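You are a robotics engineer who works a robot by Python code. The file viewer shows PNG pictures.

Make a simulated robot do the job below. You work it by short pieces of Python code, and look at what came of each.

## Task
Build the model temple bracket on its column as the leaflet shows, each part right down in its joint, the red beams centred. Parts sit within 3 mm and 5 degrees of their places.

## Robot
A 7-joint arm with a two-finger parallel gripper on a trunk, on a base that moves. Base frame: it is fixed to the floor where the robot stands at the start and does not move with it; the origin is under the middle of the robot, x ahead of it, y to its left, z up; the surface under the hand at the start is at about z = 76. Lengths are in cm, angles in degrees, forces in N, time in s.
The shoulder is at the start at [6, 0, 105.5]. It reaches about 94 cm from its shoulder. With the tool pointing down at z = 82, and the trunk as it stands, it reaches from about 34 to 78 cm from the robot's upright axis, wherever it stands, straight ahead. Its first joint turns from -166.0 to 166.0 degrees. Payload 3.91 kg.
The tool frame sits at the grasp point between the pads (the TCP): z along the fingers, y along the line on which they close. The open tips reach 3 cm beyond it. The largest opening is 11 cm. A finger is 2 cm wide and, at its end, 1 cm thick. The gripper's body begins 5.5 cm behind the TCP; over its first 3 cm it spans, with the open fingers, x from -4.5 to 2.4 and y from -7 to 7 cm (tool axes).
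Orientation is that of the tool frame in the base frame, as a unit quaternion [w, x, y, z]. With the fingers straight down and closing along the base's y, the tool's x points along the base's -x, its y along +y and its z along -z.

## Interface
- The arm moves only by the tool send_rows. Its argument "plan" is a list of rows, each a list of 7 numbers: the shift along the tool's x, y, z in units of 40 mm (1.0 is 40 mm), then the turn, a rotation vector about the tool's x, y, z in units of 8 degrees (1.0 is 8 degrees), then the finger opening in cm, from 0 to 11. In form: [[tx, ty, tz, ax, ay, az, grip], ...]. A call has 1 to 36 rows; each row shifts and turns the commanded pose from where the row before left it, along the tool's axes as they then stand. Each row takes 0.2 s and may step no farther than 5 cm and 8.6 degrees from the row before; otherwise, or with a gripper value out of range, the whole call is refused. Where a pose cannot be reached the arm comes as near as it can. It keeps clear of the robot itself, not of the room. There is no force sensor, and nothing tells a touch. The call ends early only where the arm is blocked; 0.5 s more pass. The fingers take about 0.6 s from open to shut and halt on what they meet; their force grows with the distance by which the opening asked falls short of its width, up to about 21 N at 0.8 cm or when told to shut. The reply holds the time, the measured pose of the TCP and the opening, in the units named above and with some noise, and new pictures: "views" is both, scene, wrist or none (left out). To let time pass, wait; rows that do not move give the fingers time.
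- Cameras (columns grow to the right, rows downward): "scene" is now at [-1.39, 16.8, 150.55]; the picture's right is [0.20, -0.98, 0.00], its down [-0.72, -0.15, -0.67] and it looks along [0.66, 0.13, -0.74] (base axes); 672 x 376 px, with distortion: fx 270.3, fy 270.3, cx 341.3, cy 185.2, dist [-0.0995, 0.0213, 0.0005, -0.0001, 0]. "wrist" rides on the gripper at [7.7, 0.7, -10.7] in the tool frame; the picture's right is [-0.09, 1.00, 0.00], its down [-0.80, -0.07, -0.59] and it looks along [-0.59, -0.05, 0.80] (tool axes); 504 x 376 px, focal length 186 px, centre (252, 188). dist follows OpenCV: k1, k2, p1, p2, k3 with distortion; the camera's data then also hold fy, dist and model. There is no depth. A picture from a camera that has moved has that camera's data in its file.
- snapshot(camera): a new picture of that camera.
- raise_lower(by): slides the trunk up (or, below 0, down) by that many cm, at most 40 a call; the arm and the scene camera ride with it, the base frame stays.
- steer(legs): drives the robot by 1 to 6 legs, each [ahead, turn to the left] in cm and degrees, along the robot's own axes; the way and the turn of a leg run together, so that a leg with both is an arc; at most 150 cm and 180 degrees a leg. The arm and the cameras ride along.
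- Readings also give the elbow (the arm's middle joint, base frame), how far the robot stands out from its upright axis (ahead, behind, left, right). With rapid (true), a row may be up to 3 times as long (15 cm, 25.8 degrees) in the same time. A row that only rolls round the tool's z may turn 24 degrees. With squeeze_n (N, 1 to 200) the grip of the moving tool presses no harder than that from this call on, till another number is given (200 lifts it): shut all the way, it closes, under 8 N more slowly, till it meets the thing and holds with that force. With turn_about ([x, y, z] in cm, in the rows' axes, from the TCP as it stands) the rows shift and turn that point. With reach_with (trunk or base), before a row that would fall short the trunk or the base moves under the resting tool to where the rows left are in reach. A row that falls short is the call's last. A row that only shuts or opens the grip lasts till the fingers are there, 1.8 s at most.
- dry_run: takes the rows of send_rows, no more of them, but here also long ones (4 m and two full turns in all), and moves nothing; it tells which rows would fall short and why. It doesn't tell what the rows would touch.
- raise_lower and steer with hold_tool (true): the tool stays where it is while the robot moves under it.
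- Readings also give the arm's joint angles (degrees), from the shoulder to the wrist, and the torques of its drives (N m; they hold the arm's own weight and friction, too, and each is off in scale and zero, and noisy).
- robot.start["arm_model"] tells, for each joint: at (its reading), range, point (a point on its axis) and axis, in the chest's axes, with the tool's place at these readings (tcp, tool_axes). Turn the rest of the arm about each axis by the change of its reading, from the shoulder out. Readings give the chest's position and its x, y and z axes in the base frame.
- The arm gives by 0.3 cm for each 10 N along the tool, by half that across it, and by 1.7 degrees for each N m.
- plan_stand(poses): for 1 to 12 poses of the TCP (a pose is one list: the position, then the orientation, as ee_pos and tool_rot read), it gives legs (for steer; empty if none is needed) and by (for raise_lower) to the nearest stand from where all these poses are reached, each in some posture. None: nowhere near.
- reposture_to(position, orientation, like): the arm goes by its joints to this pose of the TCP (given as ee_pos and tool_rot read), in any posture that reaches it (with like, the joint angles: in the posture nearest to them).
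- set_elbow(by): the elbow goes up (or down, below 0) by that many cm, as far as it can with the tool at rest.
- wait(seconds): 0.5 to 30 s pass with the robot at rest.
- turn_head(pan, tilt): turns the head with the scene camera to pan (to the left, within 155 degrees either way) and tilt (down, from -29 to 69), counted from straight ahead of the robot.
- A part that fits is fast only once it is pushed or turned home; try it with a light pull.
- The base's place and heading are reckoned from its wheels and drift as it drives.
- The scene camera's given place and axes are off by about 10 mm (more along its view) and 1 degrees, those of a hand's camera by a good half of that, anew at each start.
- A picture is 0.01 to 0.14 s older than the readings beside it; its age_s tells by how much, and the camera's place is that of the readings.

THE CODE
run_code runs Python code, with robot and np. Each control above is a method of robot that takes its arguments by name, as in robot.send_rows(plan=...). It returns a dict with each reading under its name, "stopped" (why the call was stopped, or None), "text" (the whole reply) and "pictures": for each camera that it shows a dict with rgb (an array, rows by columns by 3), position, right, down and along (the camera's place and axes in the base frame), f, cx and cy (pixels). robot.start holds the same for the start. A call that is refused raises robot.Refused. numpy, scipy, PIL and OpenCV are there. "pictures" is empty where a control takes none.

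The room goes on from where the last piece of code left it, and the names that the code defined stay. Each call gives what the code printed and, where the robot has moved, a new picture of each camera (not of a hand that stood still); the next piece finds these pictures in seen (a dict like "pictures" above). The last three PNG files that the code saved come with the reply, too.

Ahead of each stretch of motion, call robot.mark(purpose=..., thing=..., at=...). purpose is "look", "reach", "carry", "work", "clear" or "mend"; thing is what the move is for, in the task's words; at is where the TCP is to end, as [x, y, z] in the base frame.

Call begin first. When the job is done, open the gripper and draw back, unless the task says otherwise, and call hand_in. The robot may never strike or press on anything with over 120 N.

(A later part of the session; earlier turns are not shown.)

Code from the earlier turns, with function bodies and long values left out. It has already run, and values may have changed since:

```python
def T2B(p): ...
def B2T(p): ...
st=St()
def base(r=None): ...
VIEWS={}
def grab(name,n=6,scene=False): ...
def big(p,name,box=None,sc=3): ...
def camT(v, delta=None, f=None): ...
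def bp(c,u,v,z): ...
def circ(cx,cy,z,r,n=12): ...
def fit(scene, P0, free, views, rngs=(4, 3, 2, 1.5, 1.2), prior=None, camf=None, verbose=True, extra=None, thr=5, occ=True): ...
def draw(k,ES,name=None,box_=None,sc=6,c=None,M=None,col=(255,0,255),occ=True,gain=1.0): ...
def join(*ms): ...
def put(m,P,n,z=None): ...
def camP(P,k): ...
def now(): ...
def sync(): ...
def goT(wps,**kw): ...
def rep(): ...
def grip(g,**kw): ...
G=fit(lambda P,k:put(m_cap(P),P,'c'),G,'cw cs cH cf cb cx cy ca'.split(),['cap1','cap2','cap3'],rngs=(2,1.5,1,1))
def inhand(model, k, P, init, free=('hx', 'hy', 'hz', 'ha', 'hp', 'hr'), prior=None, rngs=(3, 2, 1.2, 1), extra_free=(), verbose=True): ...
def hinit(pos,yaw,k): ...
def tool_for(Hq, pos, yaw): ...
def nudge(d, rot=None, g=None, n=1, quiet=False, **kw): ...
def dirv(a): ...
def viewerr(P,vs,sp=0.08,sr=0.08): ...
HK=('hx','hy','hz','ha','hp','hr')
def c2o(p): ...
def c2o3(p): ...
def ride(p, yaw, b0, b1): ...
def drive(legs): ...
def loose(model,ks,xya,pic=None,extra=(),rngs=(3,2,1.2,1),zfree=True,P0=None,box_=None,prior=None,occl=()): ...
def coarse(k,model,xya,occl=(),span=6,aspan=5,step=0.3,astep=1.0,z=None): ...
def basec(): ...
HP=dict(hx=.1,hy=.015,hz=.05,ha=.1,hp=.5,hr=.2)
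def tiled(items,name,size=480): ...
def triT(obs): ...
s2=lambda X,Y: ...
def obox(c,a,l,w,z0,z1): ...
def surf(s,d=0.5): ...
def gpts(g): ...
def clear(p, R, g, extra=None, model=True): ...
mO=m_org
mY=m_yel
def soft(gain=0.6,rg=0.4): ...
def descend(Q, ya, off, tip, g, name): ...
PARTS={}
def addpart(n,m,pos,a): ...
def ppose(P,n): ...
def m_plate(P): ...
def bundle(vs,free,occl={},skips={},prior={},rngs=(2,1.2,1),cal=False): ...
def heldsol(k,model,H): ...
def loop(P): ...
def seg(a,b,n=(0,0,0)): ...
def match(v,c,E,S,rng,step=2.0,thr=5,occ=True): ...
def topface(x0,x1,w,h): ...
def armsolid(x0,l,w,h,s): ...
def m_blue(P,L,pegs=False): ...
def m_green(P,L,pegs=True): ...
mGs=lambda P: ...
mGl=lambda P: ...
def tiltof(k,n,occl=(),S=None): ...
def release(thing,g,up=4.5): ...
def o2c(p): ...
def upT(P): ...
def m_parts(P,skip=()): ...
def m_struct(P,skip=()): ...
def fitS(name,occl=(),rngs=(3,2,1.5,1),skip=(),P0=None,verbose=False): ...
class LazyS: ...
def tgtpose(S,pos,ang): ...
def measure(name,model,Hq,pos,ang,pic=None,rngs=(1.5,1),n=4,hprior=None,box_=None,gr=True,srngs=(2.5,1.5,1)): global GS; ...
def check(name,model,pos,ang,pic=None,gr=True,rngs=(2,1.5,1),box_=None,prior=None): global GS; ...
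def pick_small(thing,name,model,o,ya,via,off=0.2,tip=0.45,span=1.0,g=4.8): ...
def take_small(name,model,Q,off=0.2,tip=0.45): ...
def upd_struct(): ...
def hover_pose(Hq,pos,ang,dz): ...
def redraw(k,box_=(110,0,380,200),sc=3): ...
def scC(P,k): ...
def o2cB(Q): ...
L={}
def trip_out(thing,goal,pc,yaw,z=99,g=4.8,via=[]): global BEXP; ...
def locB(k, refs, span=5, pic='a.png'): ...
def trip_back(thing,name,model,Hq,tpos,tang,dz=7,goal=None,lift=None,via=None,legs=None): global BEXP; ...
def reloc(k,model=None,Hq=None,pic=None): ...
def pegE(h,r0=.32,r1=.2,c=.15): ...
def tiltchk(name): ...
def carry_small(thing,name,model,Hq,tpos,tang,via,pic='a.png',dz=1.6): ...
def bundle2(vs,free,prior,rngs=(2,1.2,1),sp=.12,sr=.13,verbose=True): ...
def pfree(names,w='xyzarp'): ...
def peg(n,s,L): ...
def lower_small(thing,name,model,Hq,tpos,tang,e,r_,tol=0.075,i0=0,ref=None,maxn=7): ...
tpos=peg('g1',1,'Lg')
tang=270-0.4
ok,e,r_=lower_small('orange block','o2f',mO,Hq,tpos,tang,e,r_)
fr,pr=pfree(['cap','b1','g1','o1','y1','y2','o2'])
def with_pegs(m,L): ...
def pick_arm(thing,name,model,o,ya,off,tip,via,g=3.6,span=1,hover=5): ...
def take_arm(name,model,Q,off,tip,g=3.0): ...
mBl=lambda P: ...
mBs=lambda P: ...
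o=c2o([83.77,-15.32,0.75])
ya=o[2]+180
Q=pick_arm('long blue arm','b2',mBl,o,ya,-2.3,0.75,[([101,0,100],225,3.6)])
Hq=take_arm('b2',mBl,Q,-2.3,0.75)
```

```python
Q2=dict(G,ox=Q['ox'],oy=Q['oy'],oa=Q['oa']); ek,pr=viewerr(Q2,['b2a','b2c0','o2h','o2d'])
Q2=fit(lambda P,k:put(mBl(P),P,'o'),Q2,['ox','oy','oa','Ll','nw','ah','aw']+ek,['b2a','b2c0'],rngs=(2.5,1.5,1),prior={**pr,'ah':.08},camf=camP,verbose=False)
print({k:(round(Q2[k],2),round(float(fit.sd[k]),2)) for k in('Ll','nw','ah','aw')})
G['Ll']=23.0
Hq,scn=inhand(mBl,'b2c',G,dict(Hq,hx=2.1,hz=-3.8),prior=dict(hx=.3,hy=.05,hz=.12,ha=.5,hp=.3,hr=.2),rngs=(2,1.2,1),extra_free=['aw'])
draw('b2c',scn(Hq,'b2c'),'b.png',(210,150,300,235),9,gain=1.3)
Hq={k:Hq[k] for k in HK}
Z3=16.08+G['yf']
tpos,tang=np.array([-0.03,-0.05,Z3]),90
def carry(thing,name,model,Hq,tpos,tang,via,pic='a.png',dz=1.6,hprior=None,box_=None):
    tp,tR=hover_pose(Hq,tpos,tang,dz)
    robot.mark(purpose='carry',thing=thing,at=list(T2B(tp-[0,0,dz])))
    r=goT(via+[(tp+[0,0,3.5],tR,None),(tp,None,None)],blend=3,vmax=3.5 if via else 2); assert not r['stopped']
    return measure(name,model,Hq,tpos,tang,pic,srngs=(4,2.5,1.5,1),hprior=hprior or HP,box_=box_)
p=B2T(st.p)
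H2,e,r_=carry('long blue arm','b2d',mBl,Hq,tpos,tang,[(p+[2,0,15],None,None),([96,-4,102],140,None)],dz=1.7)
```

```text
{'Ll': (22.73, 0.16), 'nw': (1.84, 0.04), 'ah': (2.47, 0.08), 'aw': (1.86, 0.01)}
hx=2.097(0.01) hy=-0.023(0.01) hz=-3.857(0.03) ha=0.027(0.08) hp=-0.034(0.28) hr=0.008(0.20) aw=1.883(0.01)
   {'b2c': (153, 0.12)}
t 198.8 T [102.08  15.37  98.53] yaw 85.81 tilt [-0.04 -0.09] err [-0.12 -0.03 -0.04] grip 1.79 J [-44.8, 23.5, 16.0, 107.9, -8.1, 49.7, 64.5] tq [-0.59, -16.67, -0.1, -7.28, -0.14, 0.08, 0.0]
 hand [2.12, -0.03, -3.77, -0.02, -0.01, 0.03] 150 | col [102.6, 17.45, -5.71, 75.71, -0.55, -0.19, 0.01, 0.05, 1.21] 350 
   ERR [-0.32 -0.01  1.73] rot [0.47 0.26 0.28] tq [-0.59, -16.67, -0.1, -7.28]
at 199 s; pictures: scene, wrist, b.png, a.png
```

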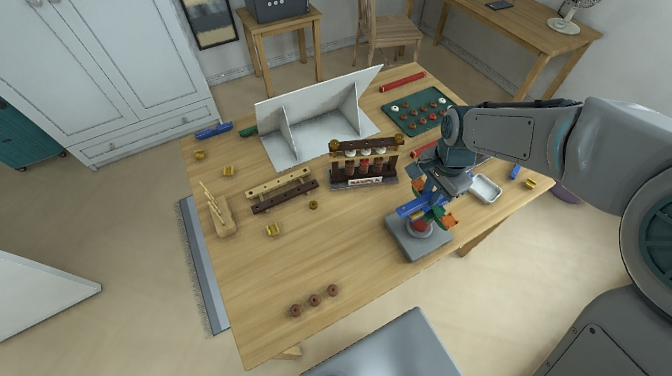

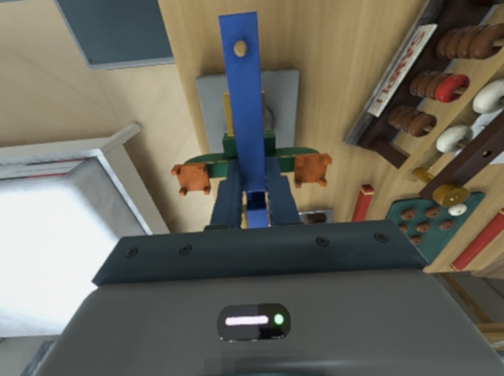

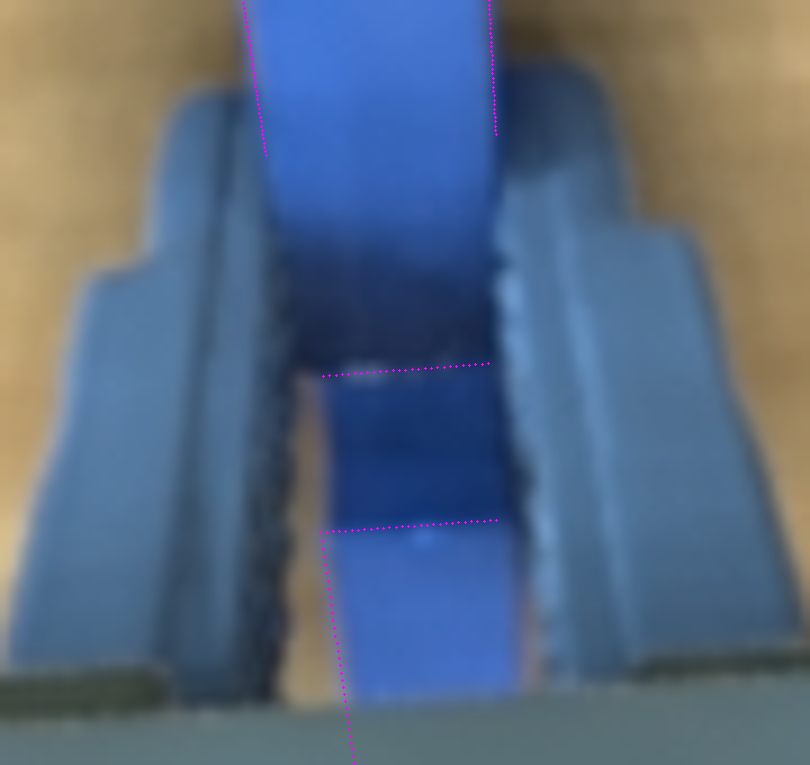

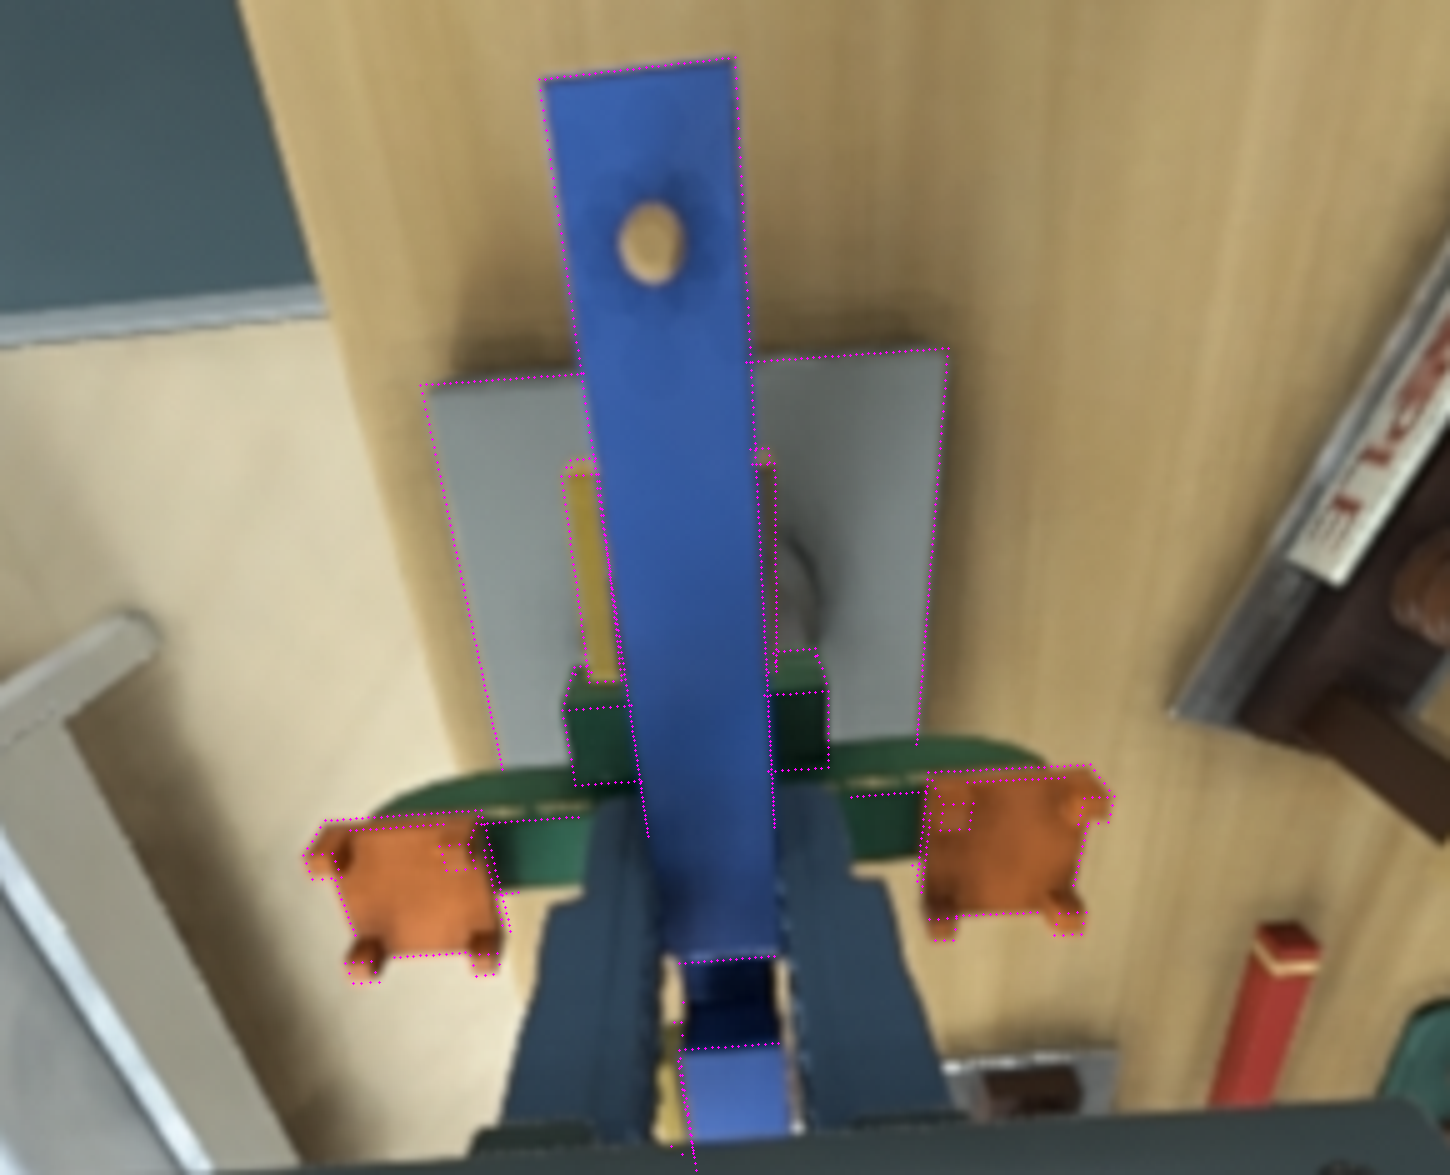

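```python
vs_=['col1','cap1','cap2','cap3','b1a','b1b','c10','cap5']
Q2=dict(G,b1x=87.35,b1y=-5.66,b1a=-19.2,b2x=83.77,b2y=-15.32,b2a=.75,ox=Q['ox'],oy=Q['oy'],oa=Q['oa'],px=97.8,py=16.92,pa=-3.05); ek,pr=viewerr(Q2,vs_+['b2a','b2c0'],.1,.12)
def s_(P,k):
    if k in('b2a','b2c0'): return put(mBl(P),P,'o')
    return join(put(mBs(P),P,'b1'),put(mBl(P),P,'b2'),put(m_plate(P),P,'p'))
Q2=fit(s_,Q2,'ox oy oa b1x b1y b1a b2x b2y b2a px py pa Ll Ls nw ah aw'.split()+ek,vs_+['b2a','b2c0'],rngs=(3,2,1.2,1),prior={**pr,'ah':.08},camf=camP,verbose=False)
print({k:(round(Q2[k],2),round(float(fit.sd[k]),2)) for k in('Ll','Ls','nw','ah','aw')})
draw('col1',s_(Q2,'col1'),'a.png',(350,25,480,175),7,c=camP(Q2,'col1'))
draw('c10',s_(Q2,'c10'),'b.png',(345,90,490,230),8,c=camP(Q2,'c10'));
```

```text
{'Ll': (22.84, 0.07), 'Ls': (14.55, 0.04), 'nw': (1.86, 0.01), 'ah': (2.59, 0.03), 'aw': (1.85, 0.01)}
at 199 s; pictures: a.png, b.png
```

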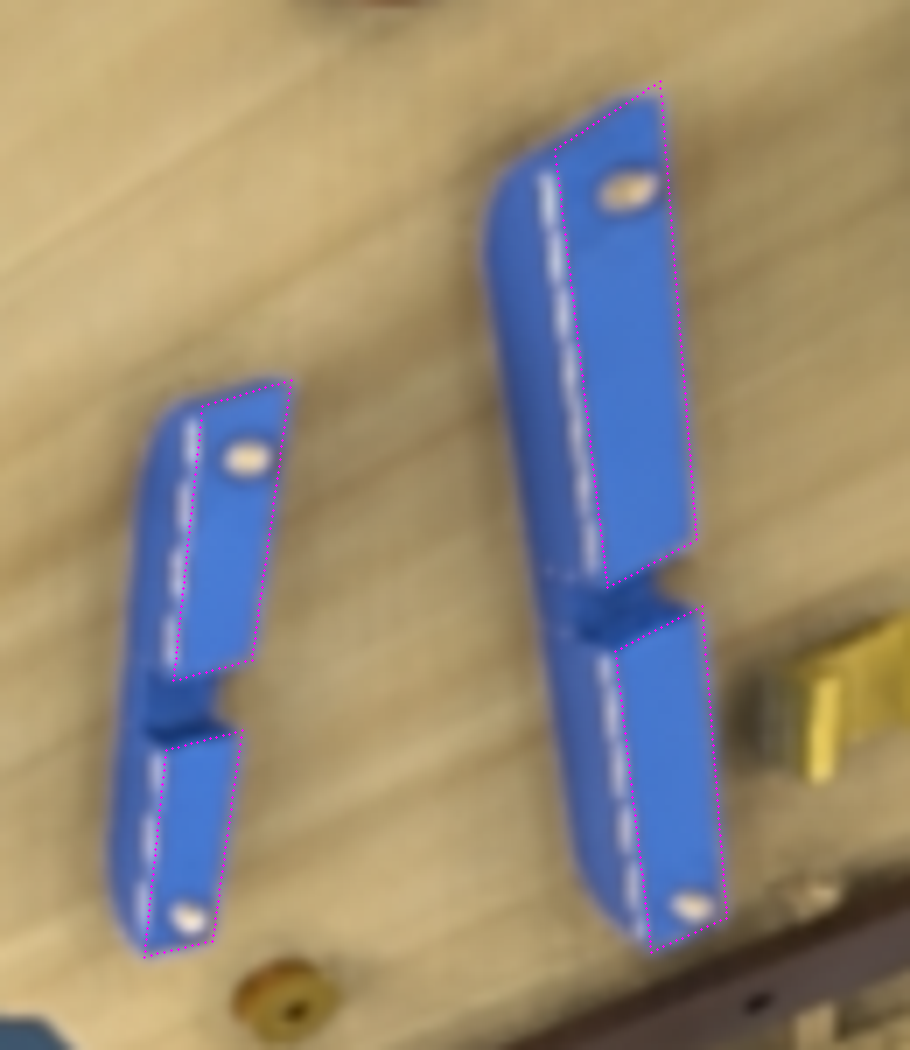

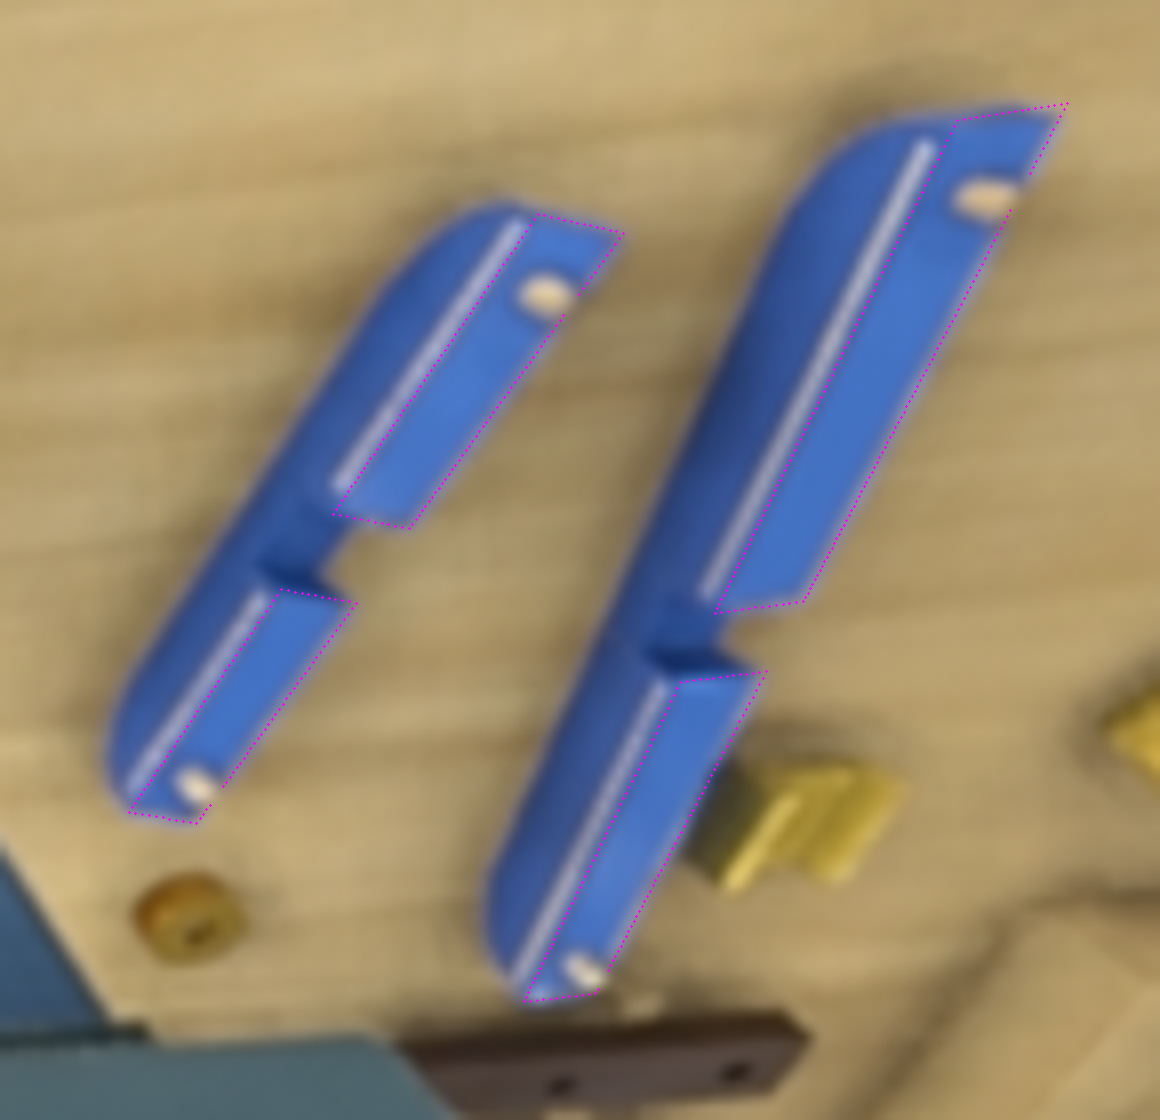

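```python
G.update(Ll=22.86,nw=1.87)
Hq.update(hx=2.03,hz=-3.76)
def lower_arm(thing,name,model,Hq,tpos,tang,e,r_,ze=0.85,tol=0.09,zend=0.1,i0=0,maxn=6,hprior=None,rtol=0.35):
    robot.mark(purpose='work',thing=thing,at=list(st.p-[0,0,e[2]]))
    i=i0; ref=None
    while True:
        lat=np.hypot(*e[:2])
        if e[2]>ze+0.45 or ((lat>tol or abs(r_[2])>rtol) and e[2]>ze+0.05):
            dz=-(e[2]-ze-0.28) if e[2]>ze+0.45 else -max(0,min(0.06,e[2]-ze-0.12))
            nudge([-e[0]*.85,-e[1]*.85,dz],rot=[-r_[0]*.4,-r_[1]*.4,-r_[2]*.8],n=1 if dz>-.8 else 2,quiet=True)
        elif e[2]>ze-0.15: nudge([-e[0]*.5,-e[1]*.5,-(e[2]-(ze-0.42))],n=2,quiet=True)
        elif e[2]>zend+0.1: nudge([-e[0]*.5,-e[1]*.5,-(e[2]-zend)],n=2,quiet=True)
        else: return True,e,r_
        i+=1; k='%s%d'%(name,i)
        H2,e,r_=measure(k,model,Hq,tpos,tang,hprior=hprior or HP); t,n=tiltchk(k); print('   tilt',t.round(1),n)
        if e[2]>ze+.05: ref=t; upd_struct()
        if ref is None: ref=t*0
        if i>=i0+maxn or abs(H2['hz']-Hq['hz'])>0.15 or abs(H2['hp']-Hq['hp'])>1.5 or np.abs(t-ref).max()>1.5: print('CHECK'); return False,e,r_
H2,e,r_=measure('b2d',mBl,Hq,tpos,tang,gr=False,hprior=HP)
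ok,e,r_=lower_arm('long blue arm','b2e',mBl,Hq,tpos,tang,e,r_); print(ok)
```

```text
hand [2.06, -0.02, -3.69, -0.01, -0.26, 0.03] 150 | col [102.6, 17.45, -5.71, 75.71, -0.55, -0.19, 0.02, 0.05, 1.19] 347 
   ERR [-0.32 -0.06  1.8 ] rot [0.73 0.23 0.32] tq [-0.59, -16.67, -0.1, -7.28]
 hand [2.07, -0.02, -3.7, 0.01, -0.38, -0.03] 150 | col [102.59, 17.5, -5.54, 75.74, -0.4, -0.18, 0.02, 0.05, 0.98] 361 
   ERR [-0.01 -0.14  1.14] rot [ 0.49 -0.14  0.02] tq [-0.33, -16.53, 0.75, -6.87]
   tilt [-1.1 -0.5] 360
 hand [2.07, -0.01, -3.7, 0.02, -0.41, -0.05] 150 | col [102.43, 17.49, -5.69, 75.64, -0.49, -0.16, 0.01, 0.08, 1.31] 361 
   ERR [0.07 0.05 1.09] rot [ 0.64 -0.17 -0.07] tq [-1.26, -15.79, 0.34, -7.31]
   tilt [-1.2 -0.1] 351
 hand [2.06, -0.02, -3.7, 0.01, -0.37, -0.04] 150 | col [102.47, 17.48, -5.76, 75.63, -0.34, -0.19, 0.01, 0.1, 1.32] 352 
   ERR [ 0.02 -0.03  1.07] rot [ 0.14  0.07 -0.01] tq [-0.39, -16.31, 0.97, -7.28]
   tilt [-0.8 -0.3] 358
 hand [2.07, -0.02, -3.69, 0.01, -0.33, -0.02] 150 | col [102.46, 17.52, -5.76, 75.71, -0.21, -0.38, 0.03, 0.11, 0.78] 370 
   ERR [-0.09 -0.13  0.44] rot [-0.14  0.36  0.4 ] tq [-1.29, -16.37, 0.42, -6.78]
   tilt [-0.5 -1.1] 371
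 hand [2.06, -0.02, -3.69, 0.01, -0.3, -0.02] 150 | col [102.54, 17.59, -5.57, 75.65, -0.07, -0.32, 0.02, 0.1, 1.08] 395 
   ERR [-0.04  0.04  0.09] rot [-0.28  0.17 -0.02] tq [-1.55, -16.59, 0.35, -6.81]
   tilt [-1.2 -0.6] 389
True
at 201 s; pictures: scene, wrist
```

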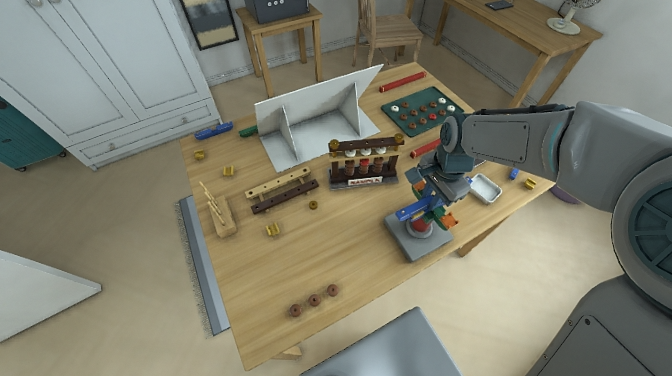

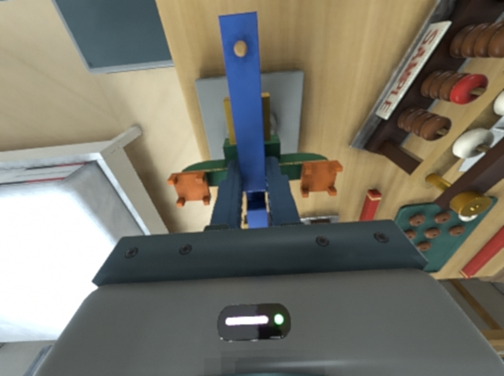

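```python
nudge([0,0,-0.35],n=2,quiet=True)
H2,e,r_=measure('b2f',mBl,Hq,tpos,tang,hprior=HP)
release('long blue arm',3.4,up=6)
Q=check('b2h',mBl,tpos,tang,'a.png')
```

```text
hand [2.06, -0.02, -3.69, 0.01, -0.25, -0.02] 151 | col [102.56, 17.6, -5.65, 75.77, -0.05, -0.28, 0.01, 0.1, 1.13] 400 
   ERR [-0.04  0.03  0.03] rot [ 0.04  0.18 -0.05] tq [0.2, -12.42, -0.5, -5.16]
 col [102.58, 17.52, -5.6, 75.69, -0.14, -0.13, 0.01, 0.1, 0.84] SITS {'ex': (-0.04, 0.04), 'ey': (0.0, 0.02), 'ez': (0.08, 0.05), 'ea': (0.16, 0.06), 'er': (0.34, 0.68), 'ep': (-0.18, 0.94)} 199
at 204 s; pictures: scene, wrist, a.png
```

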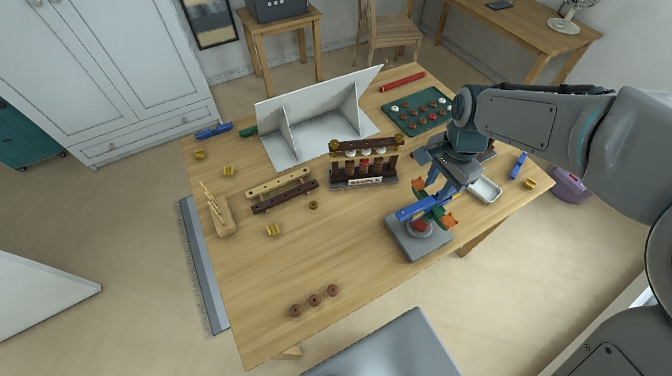

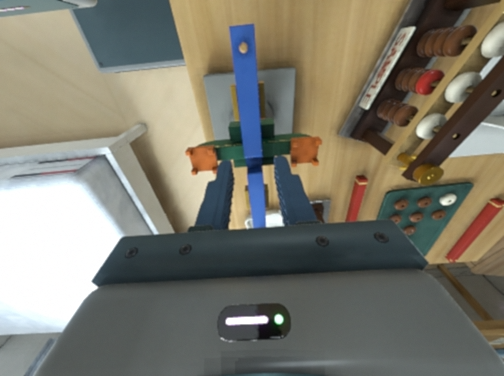

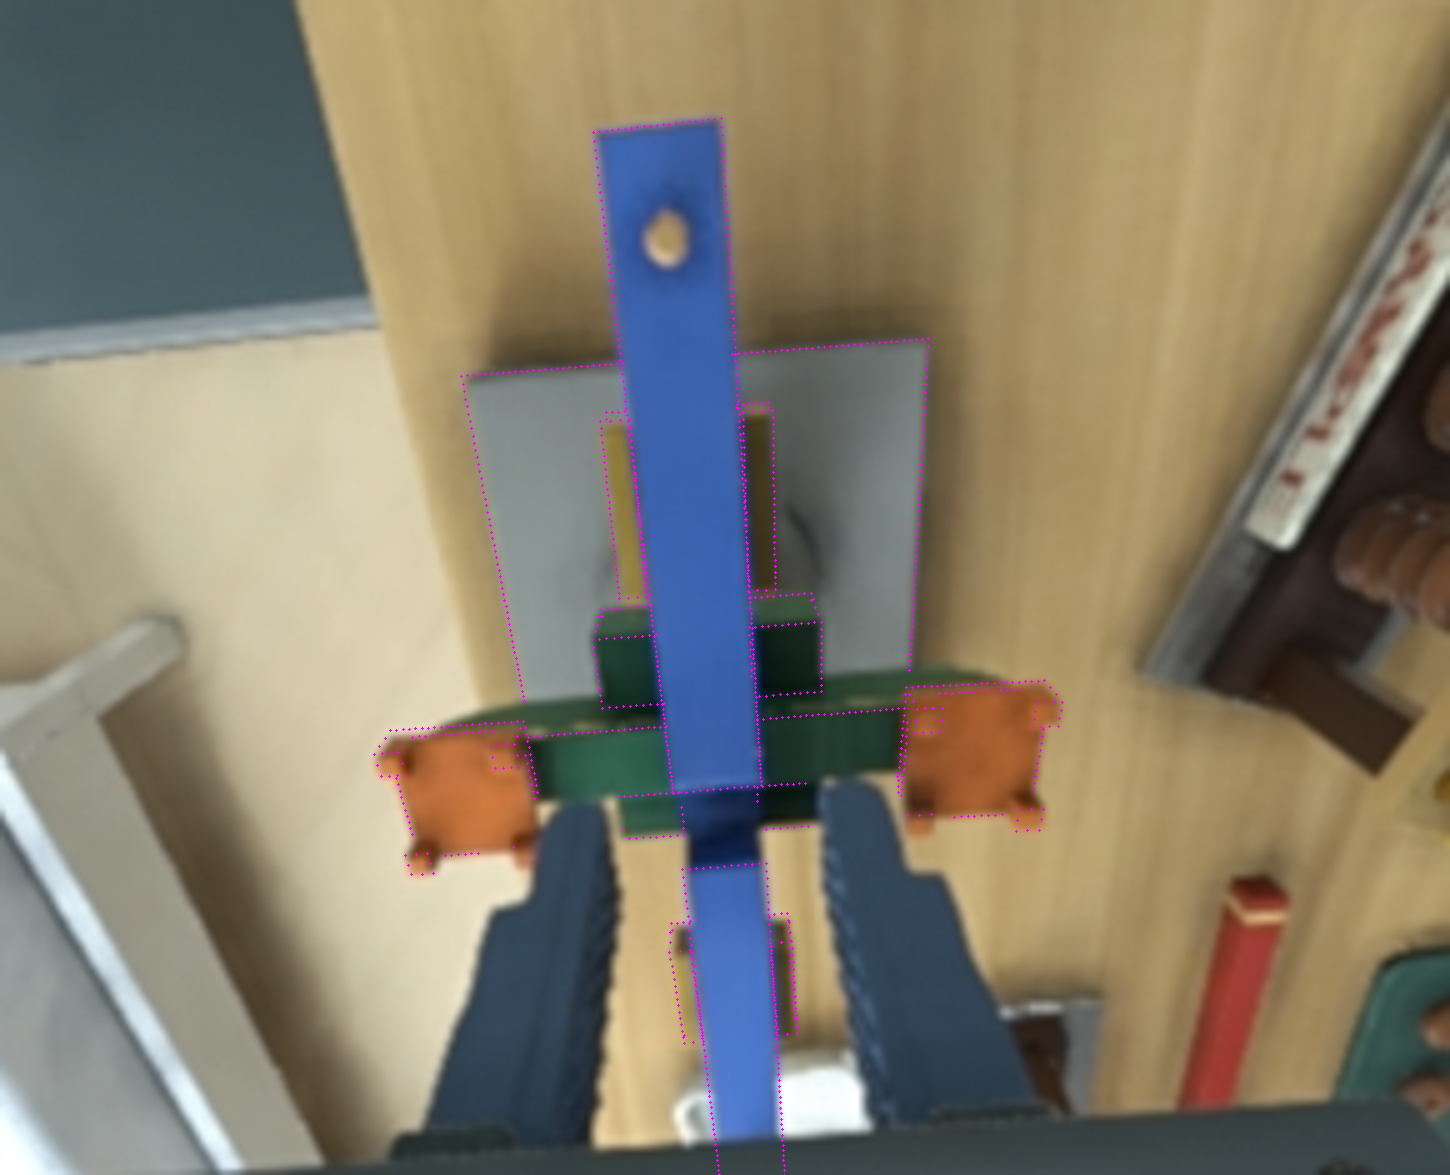

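```python
addpart('b2',mBl,tpos+[-0.03,0,0.04],90.1); upd_struct(); G['wy']=0.05
L['B3']=np.array([97.15,63.95,108.2])
soft()
def fwd(d,b=None):
    b=basec() if b is None else b; return np.r_[b[:2]+d*dirv(b[2])[:2],b[2]]
goal=fwd(22); print(goal)
pc=L['B3'][:2]+1.95*dirv(108)[:2]
q,y=ride([pc[0],pc[1],98],108,base(),goal)
robot.mark(purpose='reach',thing='short blue arm',at=list(T2B(c2o3([pc[0],pc[1],79.7]))))
goT([(B2T(st.p)+[0,15,0],None,None),(q,y,3.6)])
drive([[22,0]]); BEXP=goal
grab('b3x'); big(VIEWS['b3x'],'a.png',(0,0,504,240),3)
o=c2o(L['B3']); x=coarse('b3x',mBs(G),o,span=2.5,aspan=6,step=.2,astep=1)
Q=loose(mBs,'b3x',x,'b.png',rngs=(1.5,1)); L['B3']=o2c([Q['ox'],Q['oy'],Q['oa']]); print(L['B3'])
```

```text
[136.92755366   4.62477023  87.89974323]
t 206.8 T [101.18  44.38  97.84] yaw 105.70 tilt [ 0.13 -0.14] err [-0.34 -0.09 -0.16] grip 3.55 J [-32.5, 58.0, 16.3, 45.8, -14.1, 77.7, 24.2] tq [-1.22, -26.22, 0.87, -8.65, -0.11, -0.03, -0.03]
stop None None base [141.18   3.37  84.9 ] chest z [-0.0004, 0.0004, 1.0]
t 208.7 T [103.55  66.44  97.82] yaw 105.13 tilt [ 0.09 -0.09] err [-0.51 -0.14 -0.18] grip 3.55 J [-32.5, 58.0, 16.3, 45.9, -14.1, 77.7, 24.3] tq [-0.28, -25.54, 0.65, -8.39, -0.18, 0.08, -0.01]
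coarse [ 13.29 104.11  64.62 107.7 ]
ox=104.153(0.01) oy=64.580(0.02) oa=107.171(0.14) oz=75.793(0.09)
   {'b3x': (108, 0.1)}
[ 97.48920304  64.02434568 109.67075456]
at 209 s; pictures: scene, wrist, a.png, b.png
```

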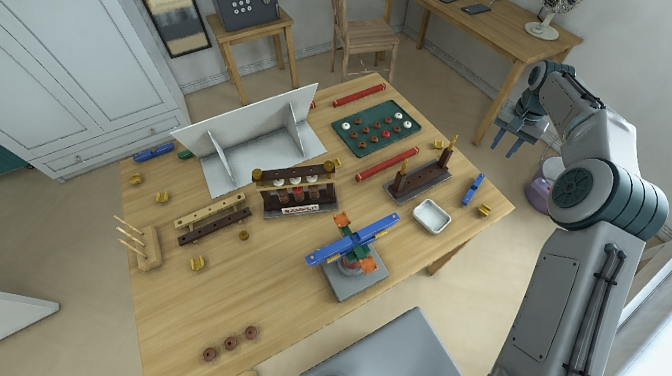

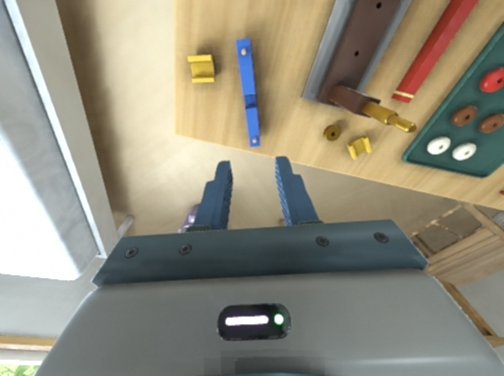

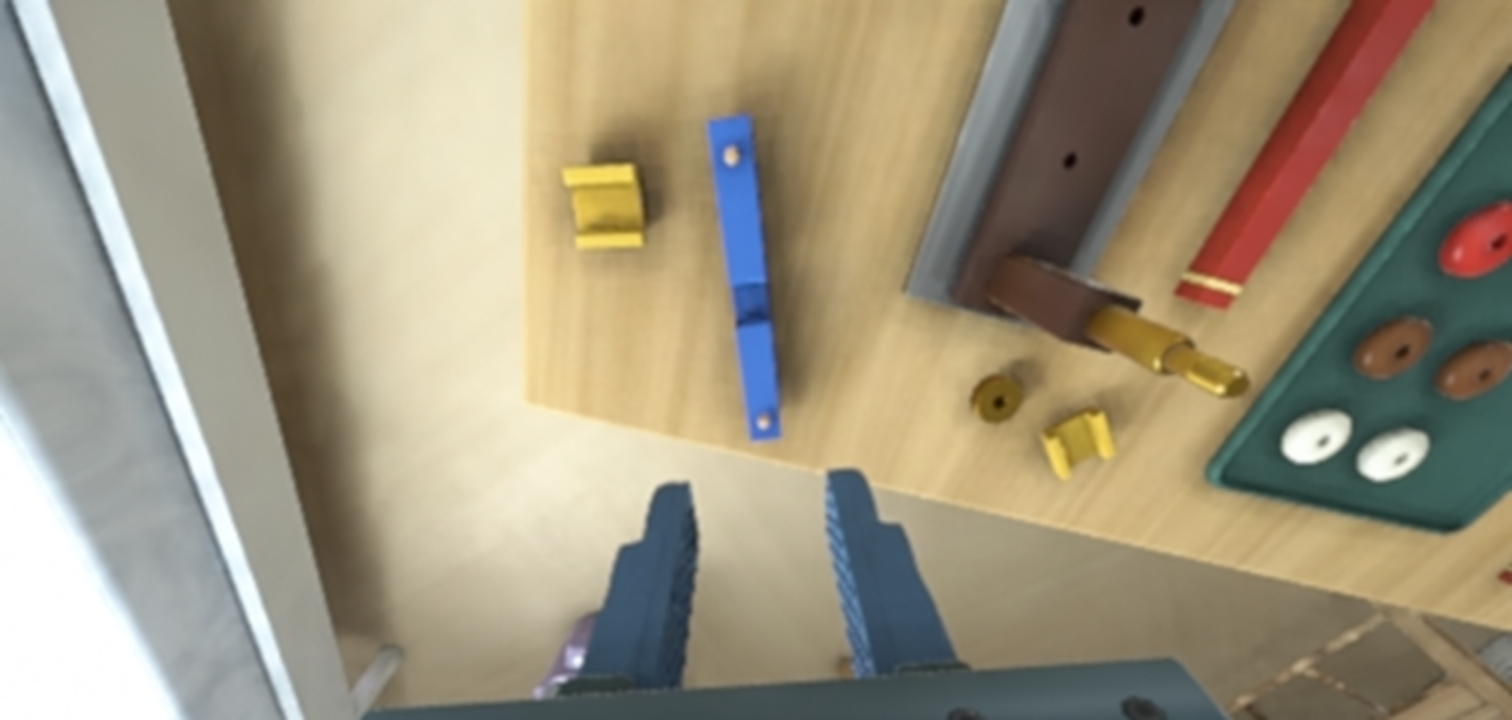

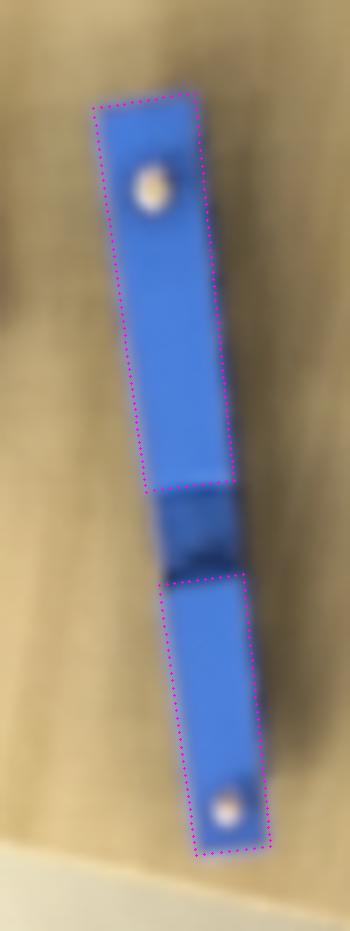

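```python
c=camT(VIEWS['b3x']); items=[]
for n,m,uv,a0,sp in(('Y4',mY,(202,68),17,12),('Y5',mY,(359,147),130,40)):
    X=bp(c,*uv,77.3); x=coarse('b3x',m(G),(X[0],X[1],a0),span=1.2,aspan=sp,step=.2,astep=2)
    Qq=loose(m,'b3x',x,rngs=(1.5,1),zfree=False); L[n]=o2c([Qq['ox'],Qq['oy'],Qq['oa']]); items.append(('b3x',put(m(G),Qq,'o',Qq['oz']),None)); print(n,L[n].round(1))
tiled(items,'c.png',400)
for n,uv,z in(('nut',(332,133),76.8),('rodtop',(410,126),94),('postbase',(335,95),78.3),('R3end',(401,98),77.6)): print(n,o2c(np.r_[bp(c,*uv,z)[:2],0]).round(1))
L['Y1']=np.array([76.75,-20.41,177.1]); L['Y6']=np.array([65.1,30.2,-10.])
soft()
o=c2o(L['B3'])
Q=pick_arm('short blue arm','b3',mBs,o,o[2],2.0,1.3,[],hover=4.5)
assert abs(Q['ox']-o[0])<.7 and abs(Q['oy']-o[1])<.7
Hq=take_arm('b3',mBs,Q,2.0,1.35)
```

```text
coarse [ 11.36 111.6   61.96  13.  ]
ox=111.485(0.02) oy=61.858(0.01) oa=13.153(0.78)
   {'b3x': (78, 0.27)}
Y4 [104.9  61.6  15.7]
coarse [  9.28  83.2   69.27 138.  ]
ox=83.112(0.05) oy=69.208(0.05) oa=129.181(1.92)
   {'b3x': (37, 0.49)}
Y5 [ 76.3  67.7 131.7]
nut [82.3 66.2  2.5]
rodtop [85.6 60.   2.5]
postbase [85.3 60.5  2.5]
R3end [74.9 58.7  2.5]
t 210.2 T [103.27  66.29  84.44] yaw 107.27 tilt [ 0.28 -0.21] err [-0.29 -0.2  -0.01] grip 3.55 J [-32.8, 66.4, 14.9, 51.4, -15.2, 64.0, 23.6] tq [-0.82, -27.21, 1.1, -7.8, -0.23, -0.09, -0.04]
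coarse [ 13.66 104.15  64.68 107.67]
ox=104.175(0.01) oy=64.630(0.01) oa=107.351(0.08) oz=75.914(0.03)
   {'b3a': (177, 0.19)}
t 211.9 T [103.64  66.74  79.99] yaw 107.22 tilt [0.03 0.  ] err [ 0.06  0.2  -0.01] grip 1.7 J [-32.7, 70.5, 14.3, 50.3, -15.4, 60.7, 23.1] tq [-0.71, -26.55, 0.92, -8.03, -0.18, 0.09, -0.09]
hx=-2.148(0.01) hy=0.007(0.01) hz=-4.233(0.02) ha=0.057(0.09) hp=-0.385(0.23) hr=0.009(0.20)
   {'b3c': (182, 0.24)}
at 212 s; pictures: scene, wrist, c.png, a.png, b.png
```

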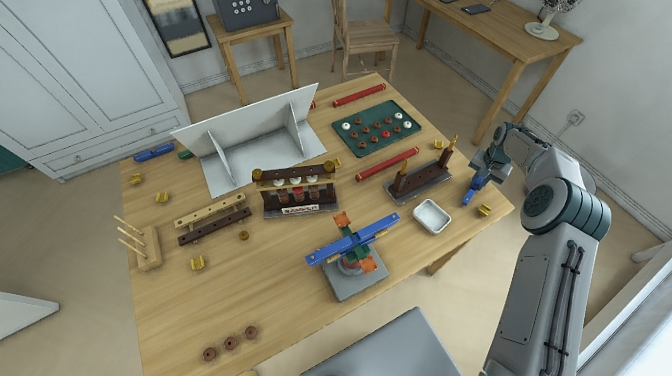

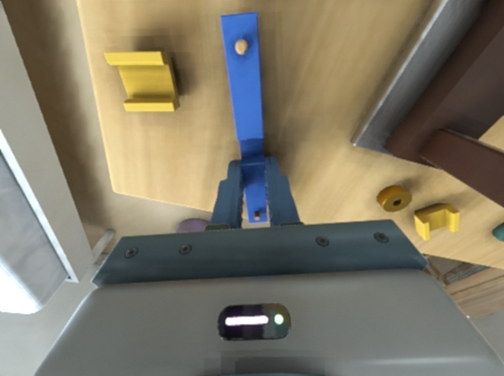

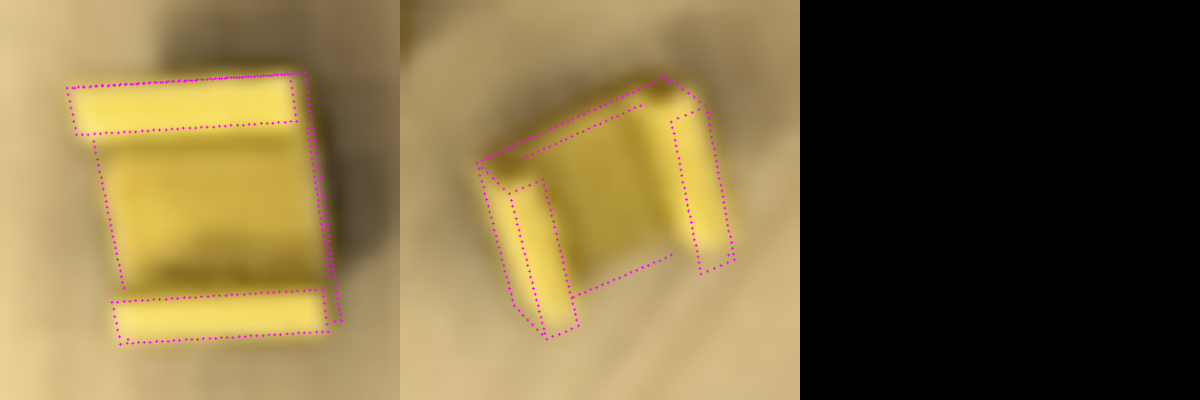

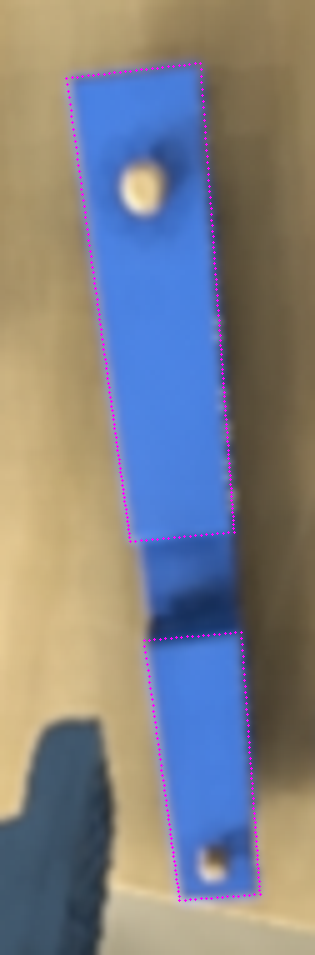

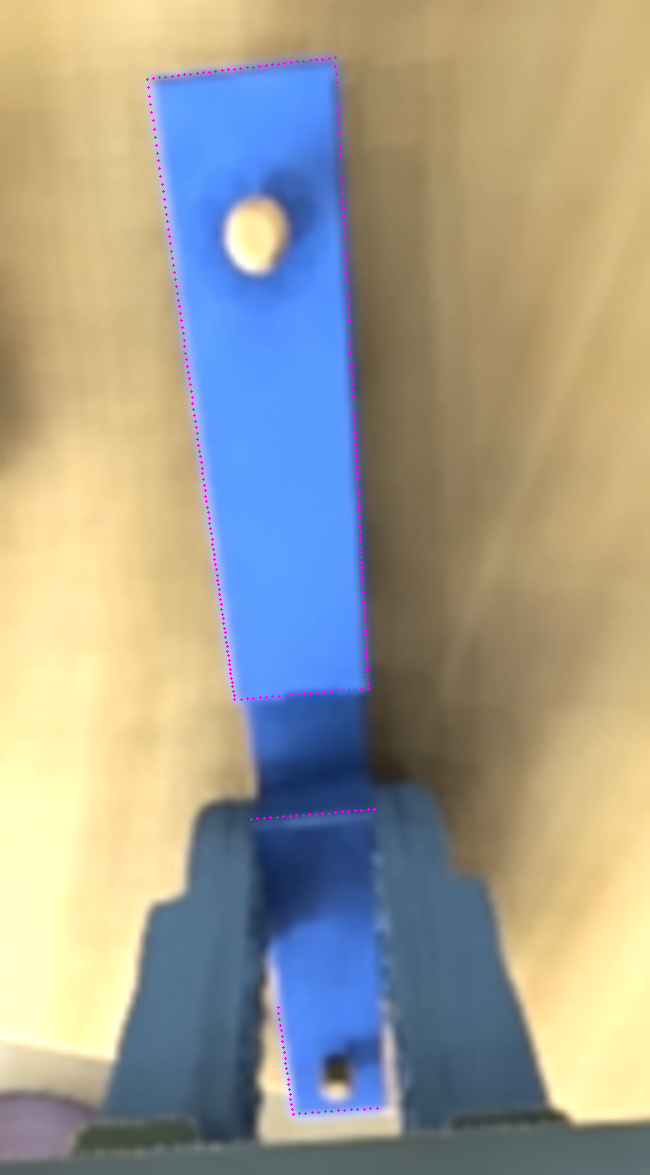

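```python
import inspect
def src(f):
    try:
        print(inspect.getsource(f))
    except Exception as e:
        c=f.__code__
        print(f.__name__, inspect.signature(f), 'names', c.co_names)
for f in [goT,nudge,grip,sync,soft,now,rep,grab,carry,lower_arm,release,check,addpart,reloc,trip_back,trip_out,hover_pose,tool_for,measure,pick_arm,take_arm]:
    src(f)
print(G); print(PARTS.keys() if hasattr(PARTS,'keys') else PARTS); print(L); print(Hq)
```

```text
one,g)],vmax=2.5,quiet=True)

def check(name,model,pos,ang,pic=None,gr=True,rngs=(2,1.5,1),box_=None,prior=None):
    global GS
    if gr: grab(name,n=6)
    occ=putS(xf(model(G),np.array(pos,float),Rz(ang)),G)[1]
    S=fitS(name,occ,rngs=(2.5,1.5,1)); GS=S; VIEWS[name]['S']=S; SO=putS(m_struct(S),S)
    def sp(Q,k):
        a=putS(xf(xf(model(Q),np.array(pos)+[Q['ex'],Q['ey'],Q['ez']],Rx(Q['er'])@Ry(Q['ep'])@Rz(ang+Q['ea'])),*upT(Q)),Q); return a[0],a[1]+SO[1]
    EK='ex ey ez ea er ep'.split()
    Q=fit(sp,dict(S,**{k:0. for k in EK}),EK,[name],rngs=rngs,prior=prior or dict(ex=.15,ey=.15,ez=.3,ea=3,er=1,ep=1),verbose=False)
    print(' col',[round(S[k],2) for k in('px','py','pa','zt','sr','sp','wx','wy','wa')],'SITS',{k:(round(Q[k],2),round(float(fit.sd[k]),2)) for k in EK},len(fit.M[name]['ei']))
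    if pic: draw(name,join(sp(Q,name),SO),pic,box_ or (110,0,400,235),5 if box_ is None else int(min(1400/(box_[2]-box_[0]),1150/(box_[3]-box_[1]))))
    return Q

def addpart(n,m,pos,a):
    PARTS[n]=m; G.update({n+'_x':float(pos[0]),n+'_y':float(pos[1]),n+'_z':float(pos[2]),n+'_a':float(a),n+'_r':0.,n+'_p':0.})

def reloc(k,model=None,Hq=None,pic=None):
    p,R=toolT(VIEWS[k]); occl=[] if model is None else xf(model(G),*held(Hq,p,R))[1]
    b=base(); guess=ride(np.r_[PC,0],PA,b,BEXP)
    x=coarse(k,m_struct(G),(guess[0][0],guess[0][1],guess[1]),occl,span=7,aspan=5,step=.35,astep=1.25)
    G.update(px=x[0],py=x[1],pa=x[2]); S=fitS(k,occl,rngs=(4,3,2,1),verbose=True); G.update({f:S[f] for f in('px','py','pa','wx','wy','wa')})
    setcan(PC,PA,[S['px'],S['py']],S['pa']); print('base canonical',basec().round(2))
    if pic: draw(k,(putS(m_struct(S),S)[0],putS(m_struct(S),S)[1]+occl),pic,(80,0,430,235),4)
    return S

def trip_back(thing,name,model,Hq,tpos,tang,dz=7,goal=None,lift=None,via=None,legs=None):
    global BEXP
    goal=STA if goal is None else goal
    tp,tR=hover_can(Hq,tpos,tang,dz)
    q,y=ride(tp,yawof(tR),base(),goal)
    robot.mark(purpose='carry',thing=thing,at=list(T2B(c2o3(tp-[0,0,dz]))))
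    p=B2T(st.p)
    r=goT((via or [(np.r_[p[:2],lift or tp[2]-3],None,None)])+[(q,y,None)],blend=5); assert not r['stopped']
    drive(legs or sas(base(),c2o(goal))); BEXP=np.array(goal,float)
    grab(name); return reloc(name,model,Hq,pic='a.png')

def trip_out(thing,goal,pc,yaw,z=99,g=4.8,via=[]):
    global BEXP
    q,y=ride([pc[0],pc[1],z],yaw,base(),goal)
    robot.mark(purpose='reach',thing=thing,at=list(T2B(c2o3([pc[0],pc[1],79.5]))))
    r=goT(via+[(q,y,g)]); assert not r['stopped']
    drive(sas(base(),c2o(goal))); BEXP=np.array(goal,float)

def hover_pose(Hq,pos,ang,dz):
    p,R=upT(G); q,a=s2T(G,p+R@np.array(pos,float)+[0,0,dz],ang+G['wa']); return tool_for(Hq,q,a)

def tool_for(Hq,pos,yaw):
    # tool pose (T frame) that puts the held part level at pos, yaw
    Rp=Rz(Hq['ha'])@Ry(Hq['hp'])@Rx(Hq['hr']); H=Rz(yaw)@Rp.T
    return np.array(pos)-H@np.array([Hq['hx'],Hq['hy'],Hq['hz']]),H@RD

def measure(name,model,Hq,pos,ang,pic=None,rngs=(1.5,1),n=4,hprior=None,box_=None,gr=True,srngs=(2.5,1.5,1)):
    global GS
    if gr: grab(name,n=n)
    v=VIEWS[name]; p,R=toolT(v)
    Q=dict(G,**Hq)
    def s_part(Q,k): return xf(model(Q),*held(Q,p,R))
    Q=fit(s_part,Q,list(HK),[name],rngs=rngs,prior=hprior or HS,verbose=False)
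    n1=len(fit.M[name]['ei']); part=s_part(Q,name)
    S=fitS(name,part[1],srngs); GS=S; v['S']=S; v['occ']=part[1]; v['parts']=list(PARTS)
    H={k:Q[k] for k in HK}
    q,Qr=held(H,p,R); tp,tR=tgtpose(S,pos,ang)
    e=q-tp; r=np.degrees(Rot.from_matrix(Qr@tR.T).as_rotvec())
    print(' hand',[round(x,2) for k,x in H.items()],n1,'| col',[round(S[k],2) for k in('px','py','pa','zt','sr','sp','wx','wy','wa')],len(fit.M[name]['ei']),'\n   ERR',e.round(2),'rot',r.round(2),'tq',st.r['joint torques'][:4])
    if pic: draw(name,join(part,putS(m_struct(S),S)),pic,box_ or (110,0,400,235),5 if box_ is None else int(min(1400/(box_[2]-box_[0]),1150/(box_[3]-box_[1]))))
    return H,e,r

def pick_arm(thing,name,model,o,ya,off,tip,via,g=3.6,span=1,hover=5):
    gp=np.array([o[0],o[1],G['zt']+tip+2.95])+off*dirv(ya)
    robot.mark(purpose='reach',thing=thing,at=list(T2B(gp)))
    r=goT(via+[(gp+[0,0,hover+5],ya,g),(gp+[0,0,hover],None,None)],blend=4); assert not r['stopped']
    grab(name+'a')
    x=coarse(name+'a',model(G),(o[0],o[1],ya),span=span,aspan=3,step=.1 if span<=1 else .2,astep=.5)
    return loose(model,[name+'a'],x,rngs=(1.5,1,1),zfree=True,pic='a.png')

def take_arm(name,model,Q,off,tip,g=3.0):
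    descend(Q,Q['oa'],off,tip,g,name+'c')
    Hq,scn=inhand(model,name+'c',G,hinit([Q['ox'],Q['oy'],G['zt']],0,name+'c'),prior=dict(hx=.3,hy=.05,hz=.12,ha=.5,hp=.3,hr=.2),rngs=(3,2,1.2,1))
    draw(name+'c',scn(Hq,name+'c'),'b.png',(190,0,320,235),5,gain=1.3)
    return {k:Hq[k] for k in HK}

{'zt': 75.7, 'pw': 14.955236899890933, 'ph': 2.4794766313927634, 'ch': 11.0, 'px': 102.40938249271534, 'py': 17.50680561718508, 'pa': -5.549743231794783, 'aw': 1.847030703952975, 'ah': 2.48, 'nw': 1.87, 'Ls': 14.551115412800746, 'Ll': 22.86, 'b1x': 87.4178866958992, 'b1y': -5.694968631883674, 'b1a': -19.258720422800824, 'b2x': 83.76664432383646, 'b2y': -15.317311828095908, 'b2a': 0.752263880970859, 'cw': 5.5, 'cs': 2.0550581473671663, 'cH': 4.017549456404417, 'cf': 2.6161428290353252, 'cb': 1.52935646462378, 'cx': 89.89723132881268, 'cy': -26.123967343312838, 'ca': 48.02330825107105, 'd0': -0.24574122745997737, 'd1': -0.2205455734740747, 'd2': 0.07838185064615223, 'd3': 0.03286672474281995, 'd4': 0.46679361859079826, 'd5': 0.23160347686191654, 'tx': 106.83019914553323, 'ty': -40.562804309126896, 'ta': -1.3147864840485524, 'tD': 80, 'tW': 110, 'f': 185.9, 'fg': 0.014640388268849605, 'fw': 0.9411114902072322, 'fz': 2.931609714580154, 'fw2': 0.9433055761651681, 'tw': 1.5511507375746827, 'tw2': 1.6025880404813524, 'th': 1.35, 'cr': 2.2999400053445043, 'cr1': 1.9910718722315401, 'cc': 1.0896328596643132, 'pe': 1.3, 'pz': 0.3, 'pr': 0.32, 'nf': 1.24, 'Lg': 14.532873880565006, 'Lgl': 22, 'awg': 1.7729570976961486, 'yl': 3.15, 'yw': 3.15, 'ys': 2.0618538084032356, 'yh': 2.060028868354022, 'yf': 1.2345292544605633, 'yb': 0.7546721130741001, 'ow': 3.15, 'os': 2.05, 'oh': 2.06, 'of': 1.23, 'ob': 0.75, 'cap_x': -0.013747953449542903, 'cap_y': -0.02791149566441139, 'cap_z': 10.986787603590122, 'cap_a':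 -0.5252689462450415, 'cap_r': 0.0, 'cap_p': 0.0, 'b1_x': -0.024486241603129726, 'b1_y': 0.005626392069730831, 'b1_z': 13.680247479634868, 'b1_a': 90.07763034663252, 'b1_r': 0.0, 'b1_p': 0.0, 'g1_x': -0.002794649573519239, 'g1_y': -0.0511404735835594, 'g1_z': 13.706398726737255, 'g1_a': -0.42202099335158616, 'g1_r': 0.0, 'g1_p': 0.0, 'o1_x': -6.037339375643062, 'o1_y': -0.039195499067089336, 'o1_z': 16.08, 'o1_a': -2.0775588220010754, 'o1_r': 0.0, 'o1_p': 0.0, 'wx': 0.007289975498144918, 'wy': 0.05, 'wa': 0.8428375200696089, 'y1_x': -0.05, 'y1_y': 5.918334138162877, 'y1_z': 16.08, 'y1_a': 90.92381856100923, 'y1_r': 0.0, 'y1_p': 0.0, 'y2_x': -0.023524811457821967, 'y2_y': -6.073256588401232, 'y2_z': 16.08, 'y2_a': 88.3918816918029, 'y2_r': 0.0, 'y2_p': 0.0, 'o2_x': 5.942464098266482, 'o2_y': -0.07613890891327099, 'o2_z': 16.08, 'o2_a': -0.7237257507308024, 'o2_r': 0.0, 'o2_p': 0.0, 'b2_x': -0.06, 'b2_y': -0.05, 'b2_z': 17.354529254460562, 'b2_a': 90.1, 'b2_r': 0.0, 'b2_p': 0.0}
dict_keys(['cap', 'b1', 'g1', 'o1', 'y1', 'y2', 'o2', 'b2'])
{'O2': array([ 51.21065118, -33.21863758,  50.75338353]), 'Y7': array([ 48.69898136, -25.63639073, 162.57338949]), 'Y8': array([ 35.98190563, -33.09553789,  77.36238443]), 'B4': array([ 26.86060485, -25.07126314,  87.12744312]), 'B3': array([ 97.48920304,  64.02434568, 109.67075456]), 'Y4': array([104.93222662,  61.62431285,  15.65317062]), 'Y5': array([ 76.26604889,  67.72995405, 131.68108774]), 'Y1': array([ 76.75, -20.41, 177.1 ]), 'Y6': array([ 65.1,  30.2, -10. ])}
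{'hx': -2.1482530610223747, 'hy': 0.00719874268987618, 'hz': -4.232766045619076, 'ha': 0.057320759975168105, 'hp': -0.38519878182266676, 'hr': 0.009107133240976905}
at 212 s; pictures: none, as the robot has not moved
```

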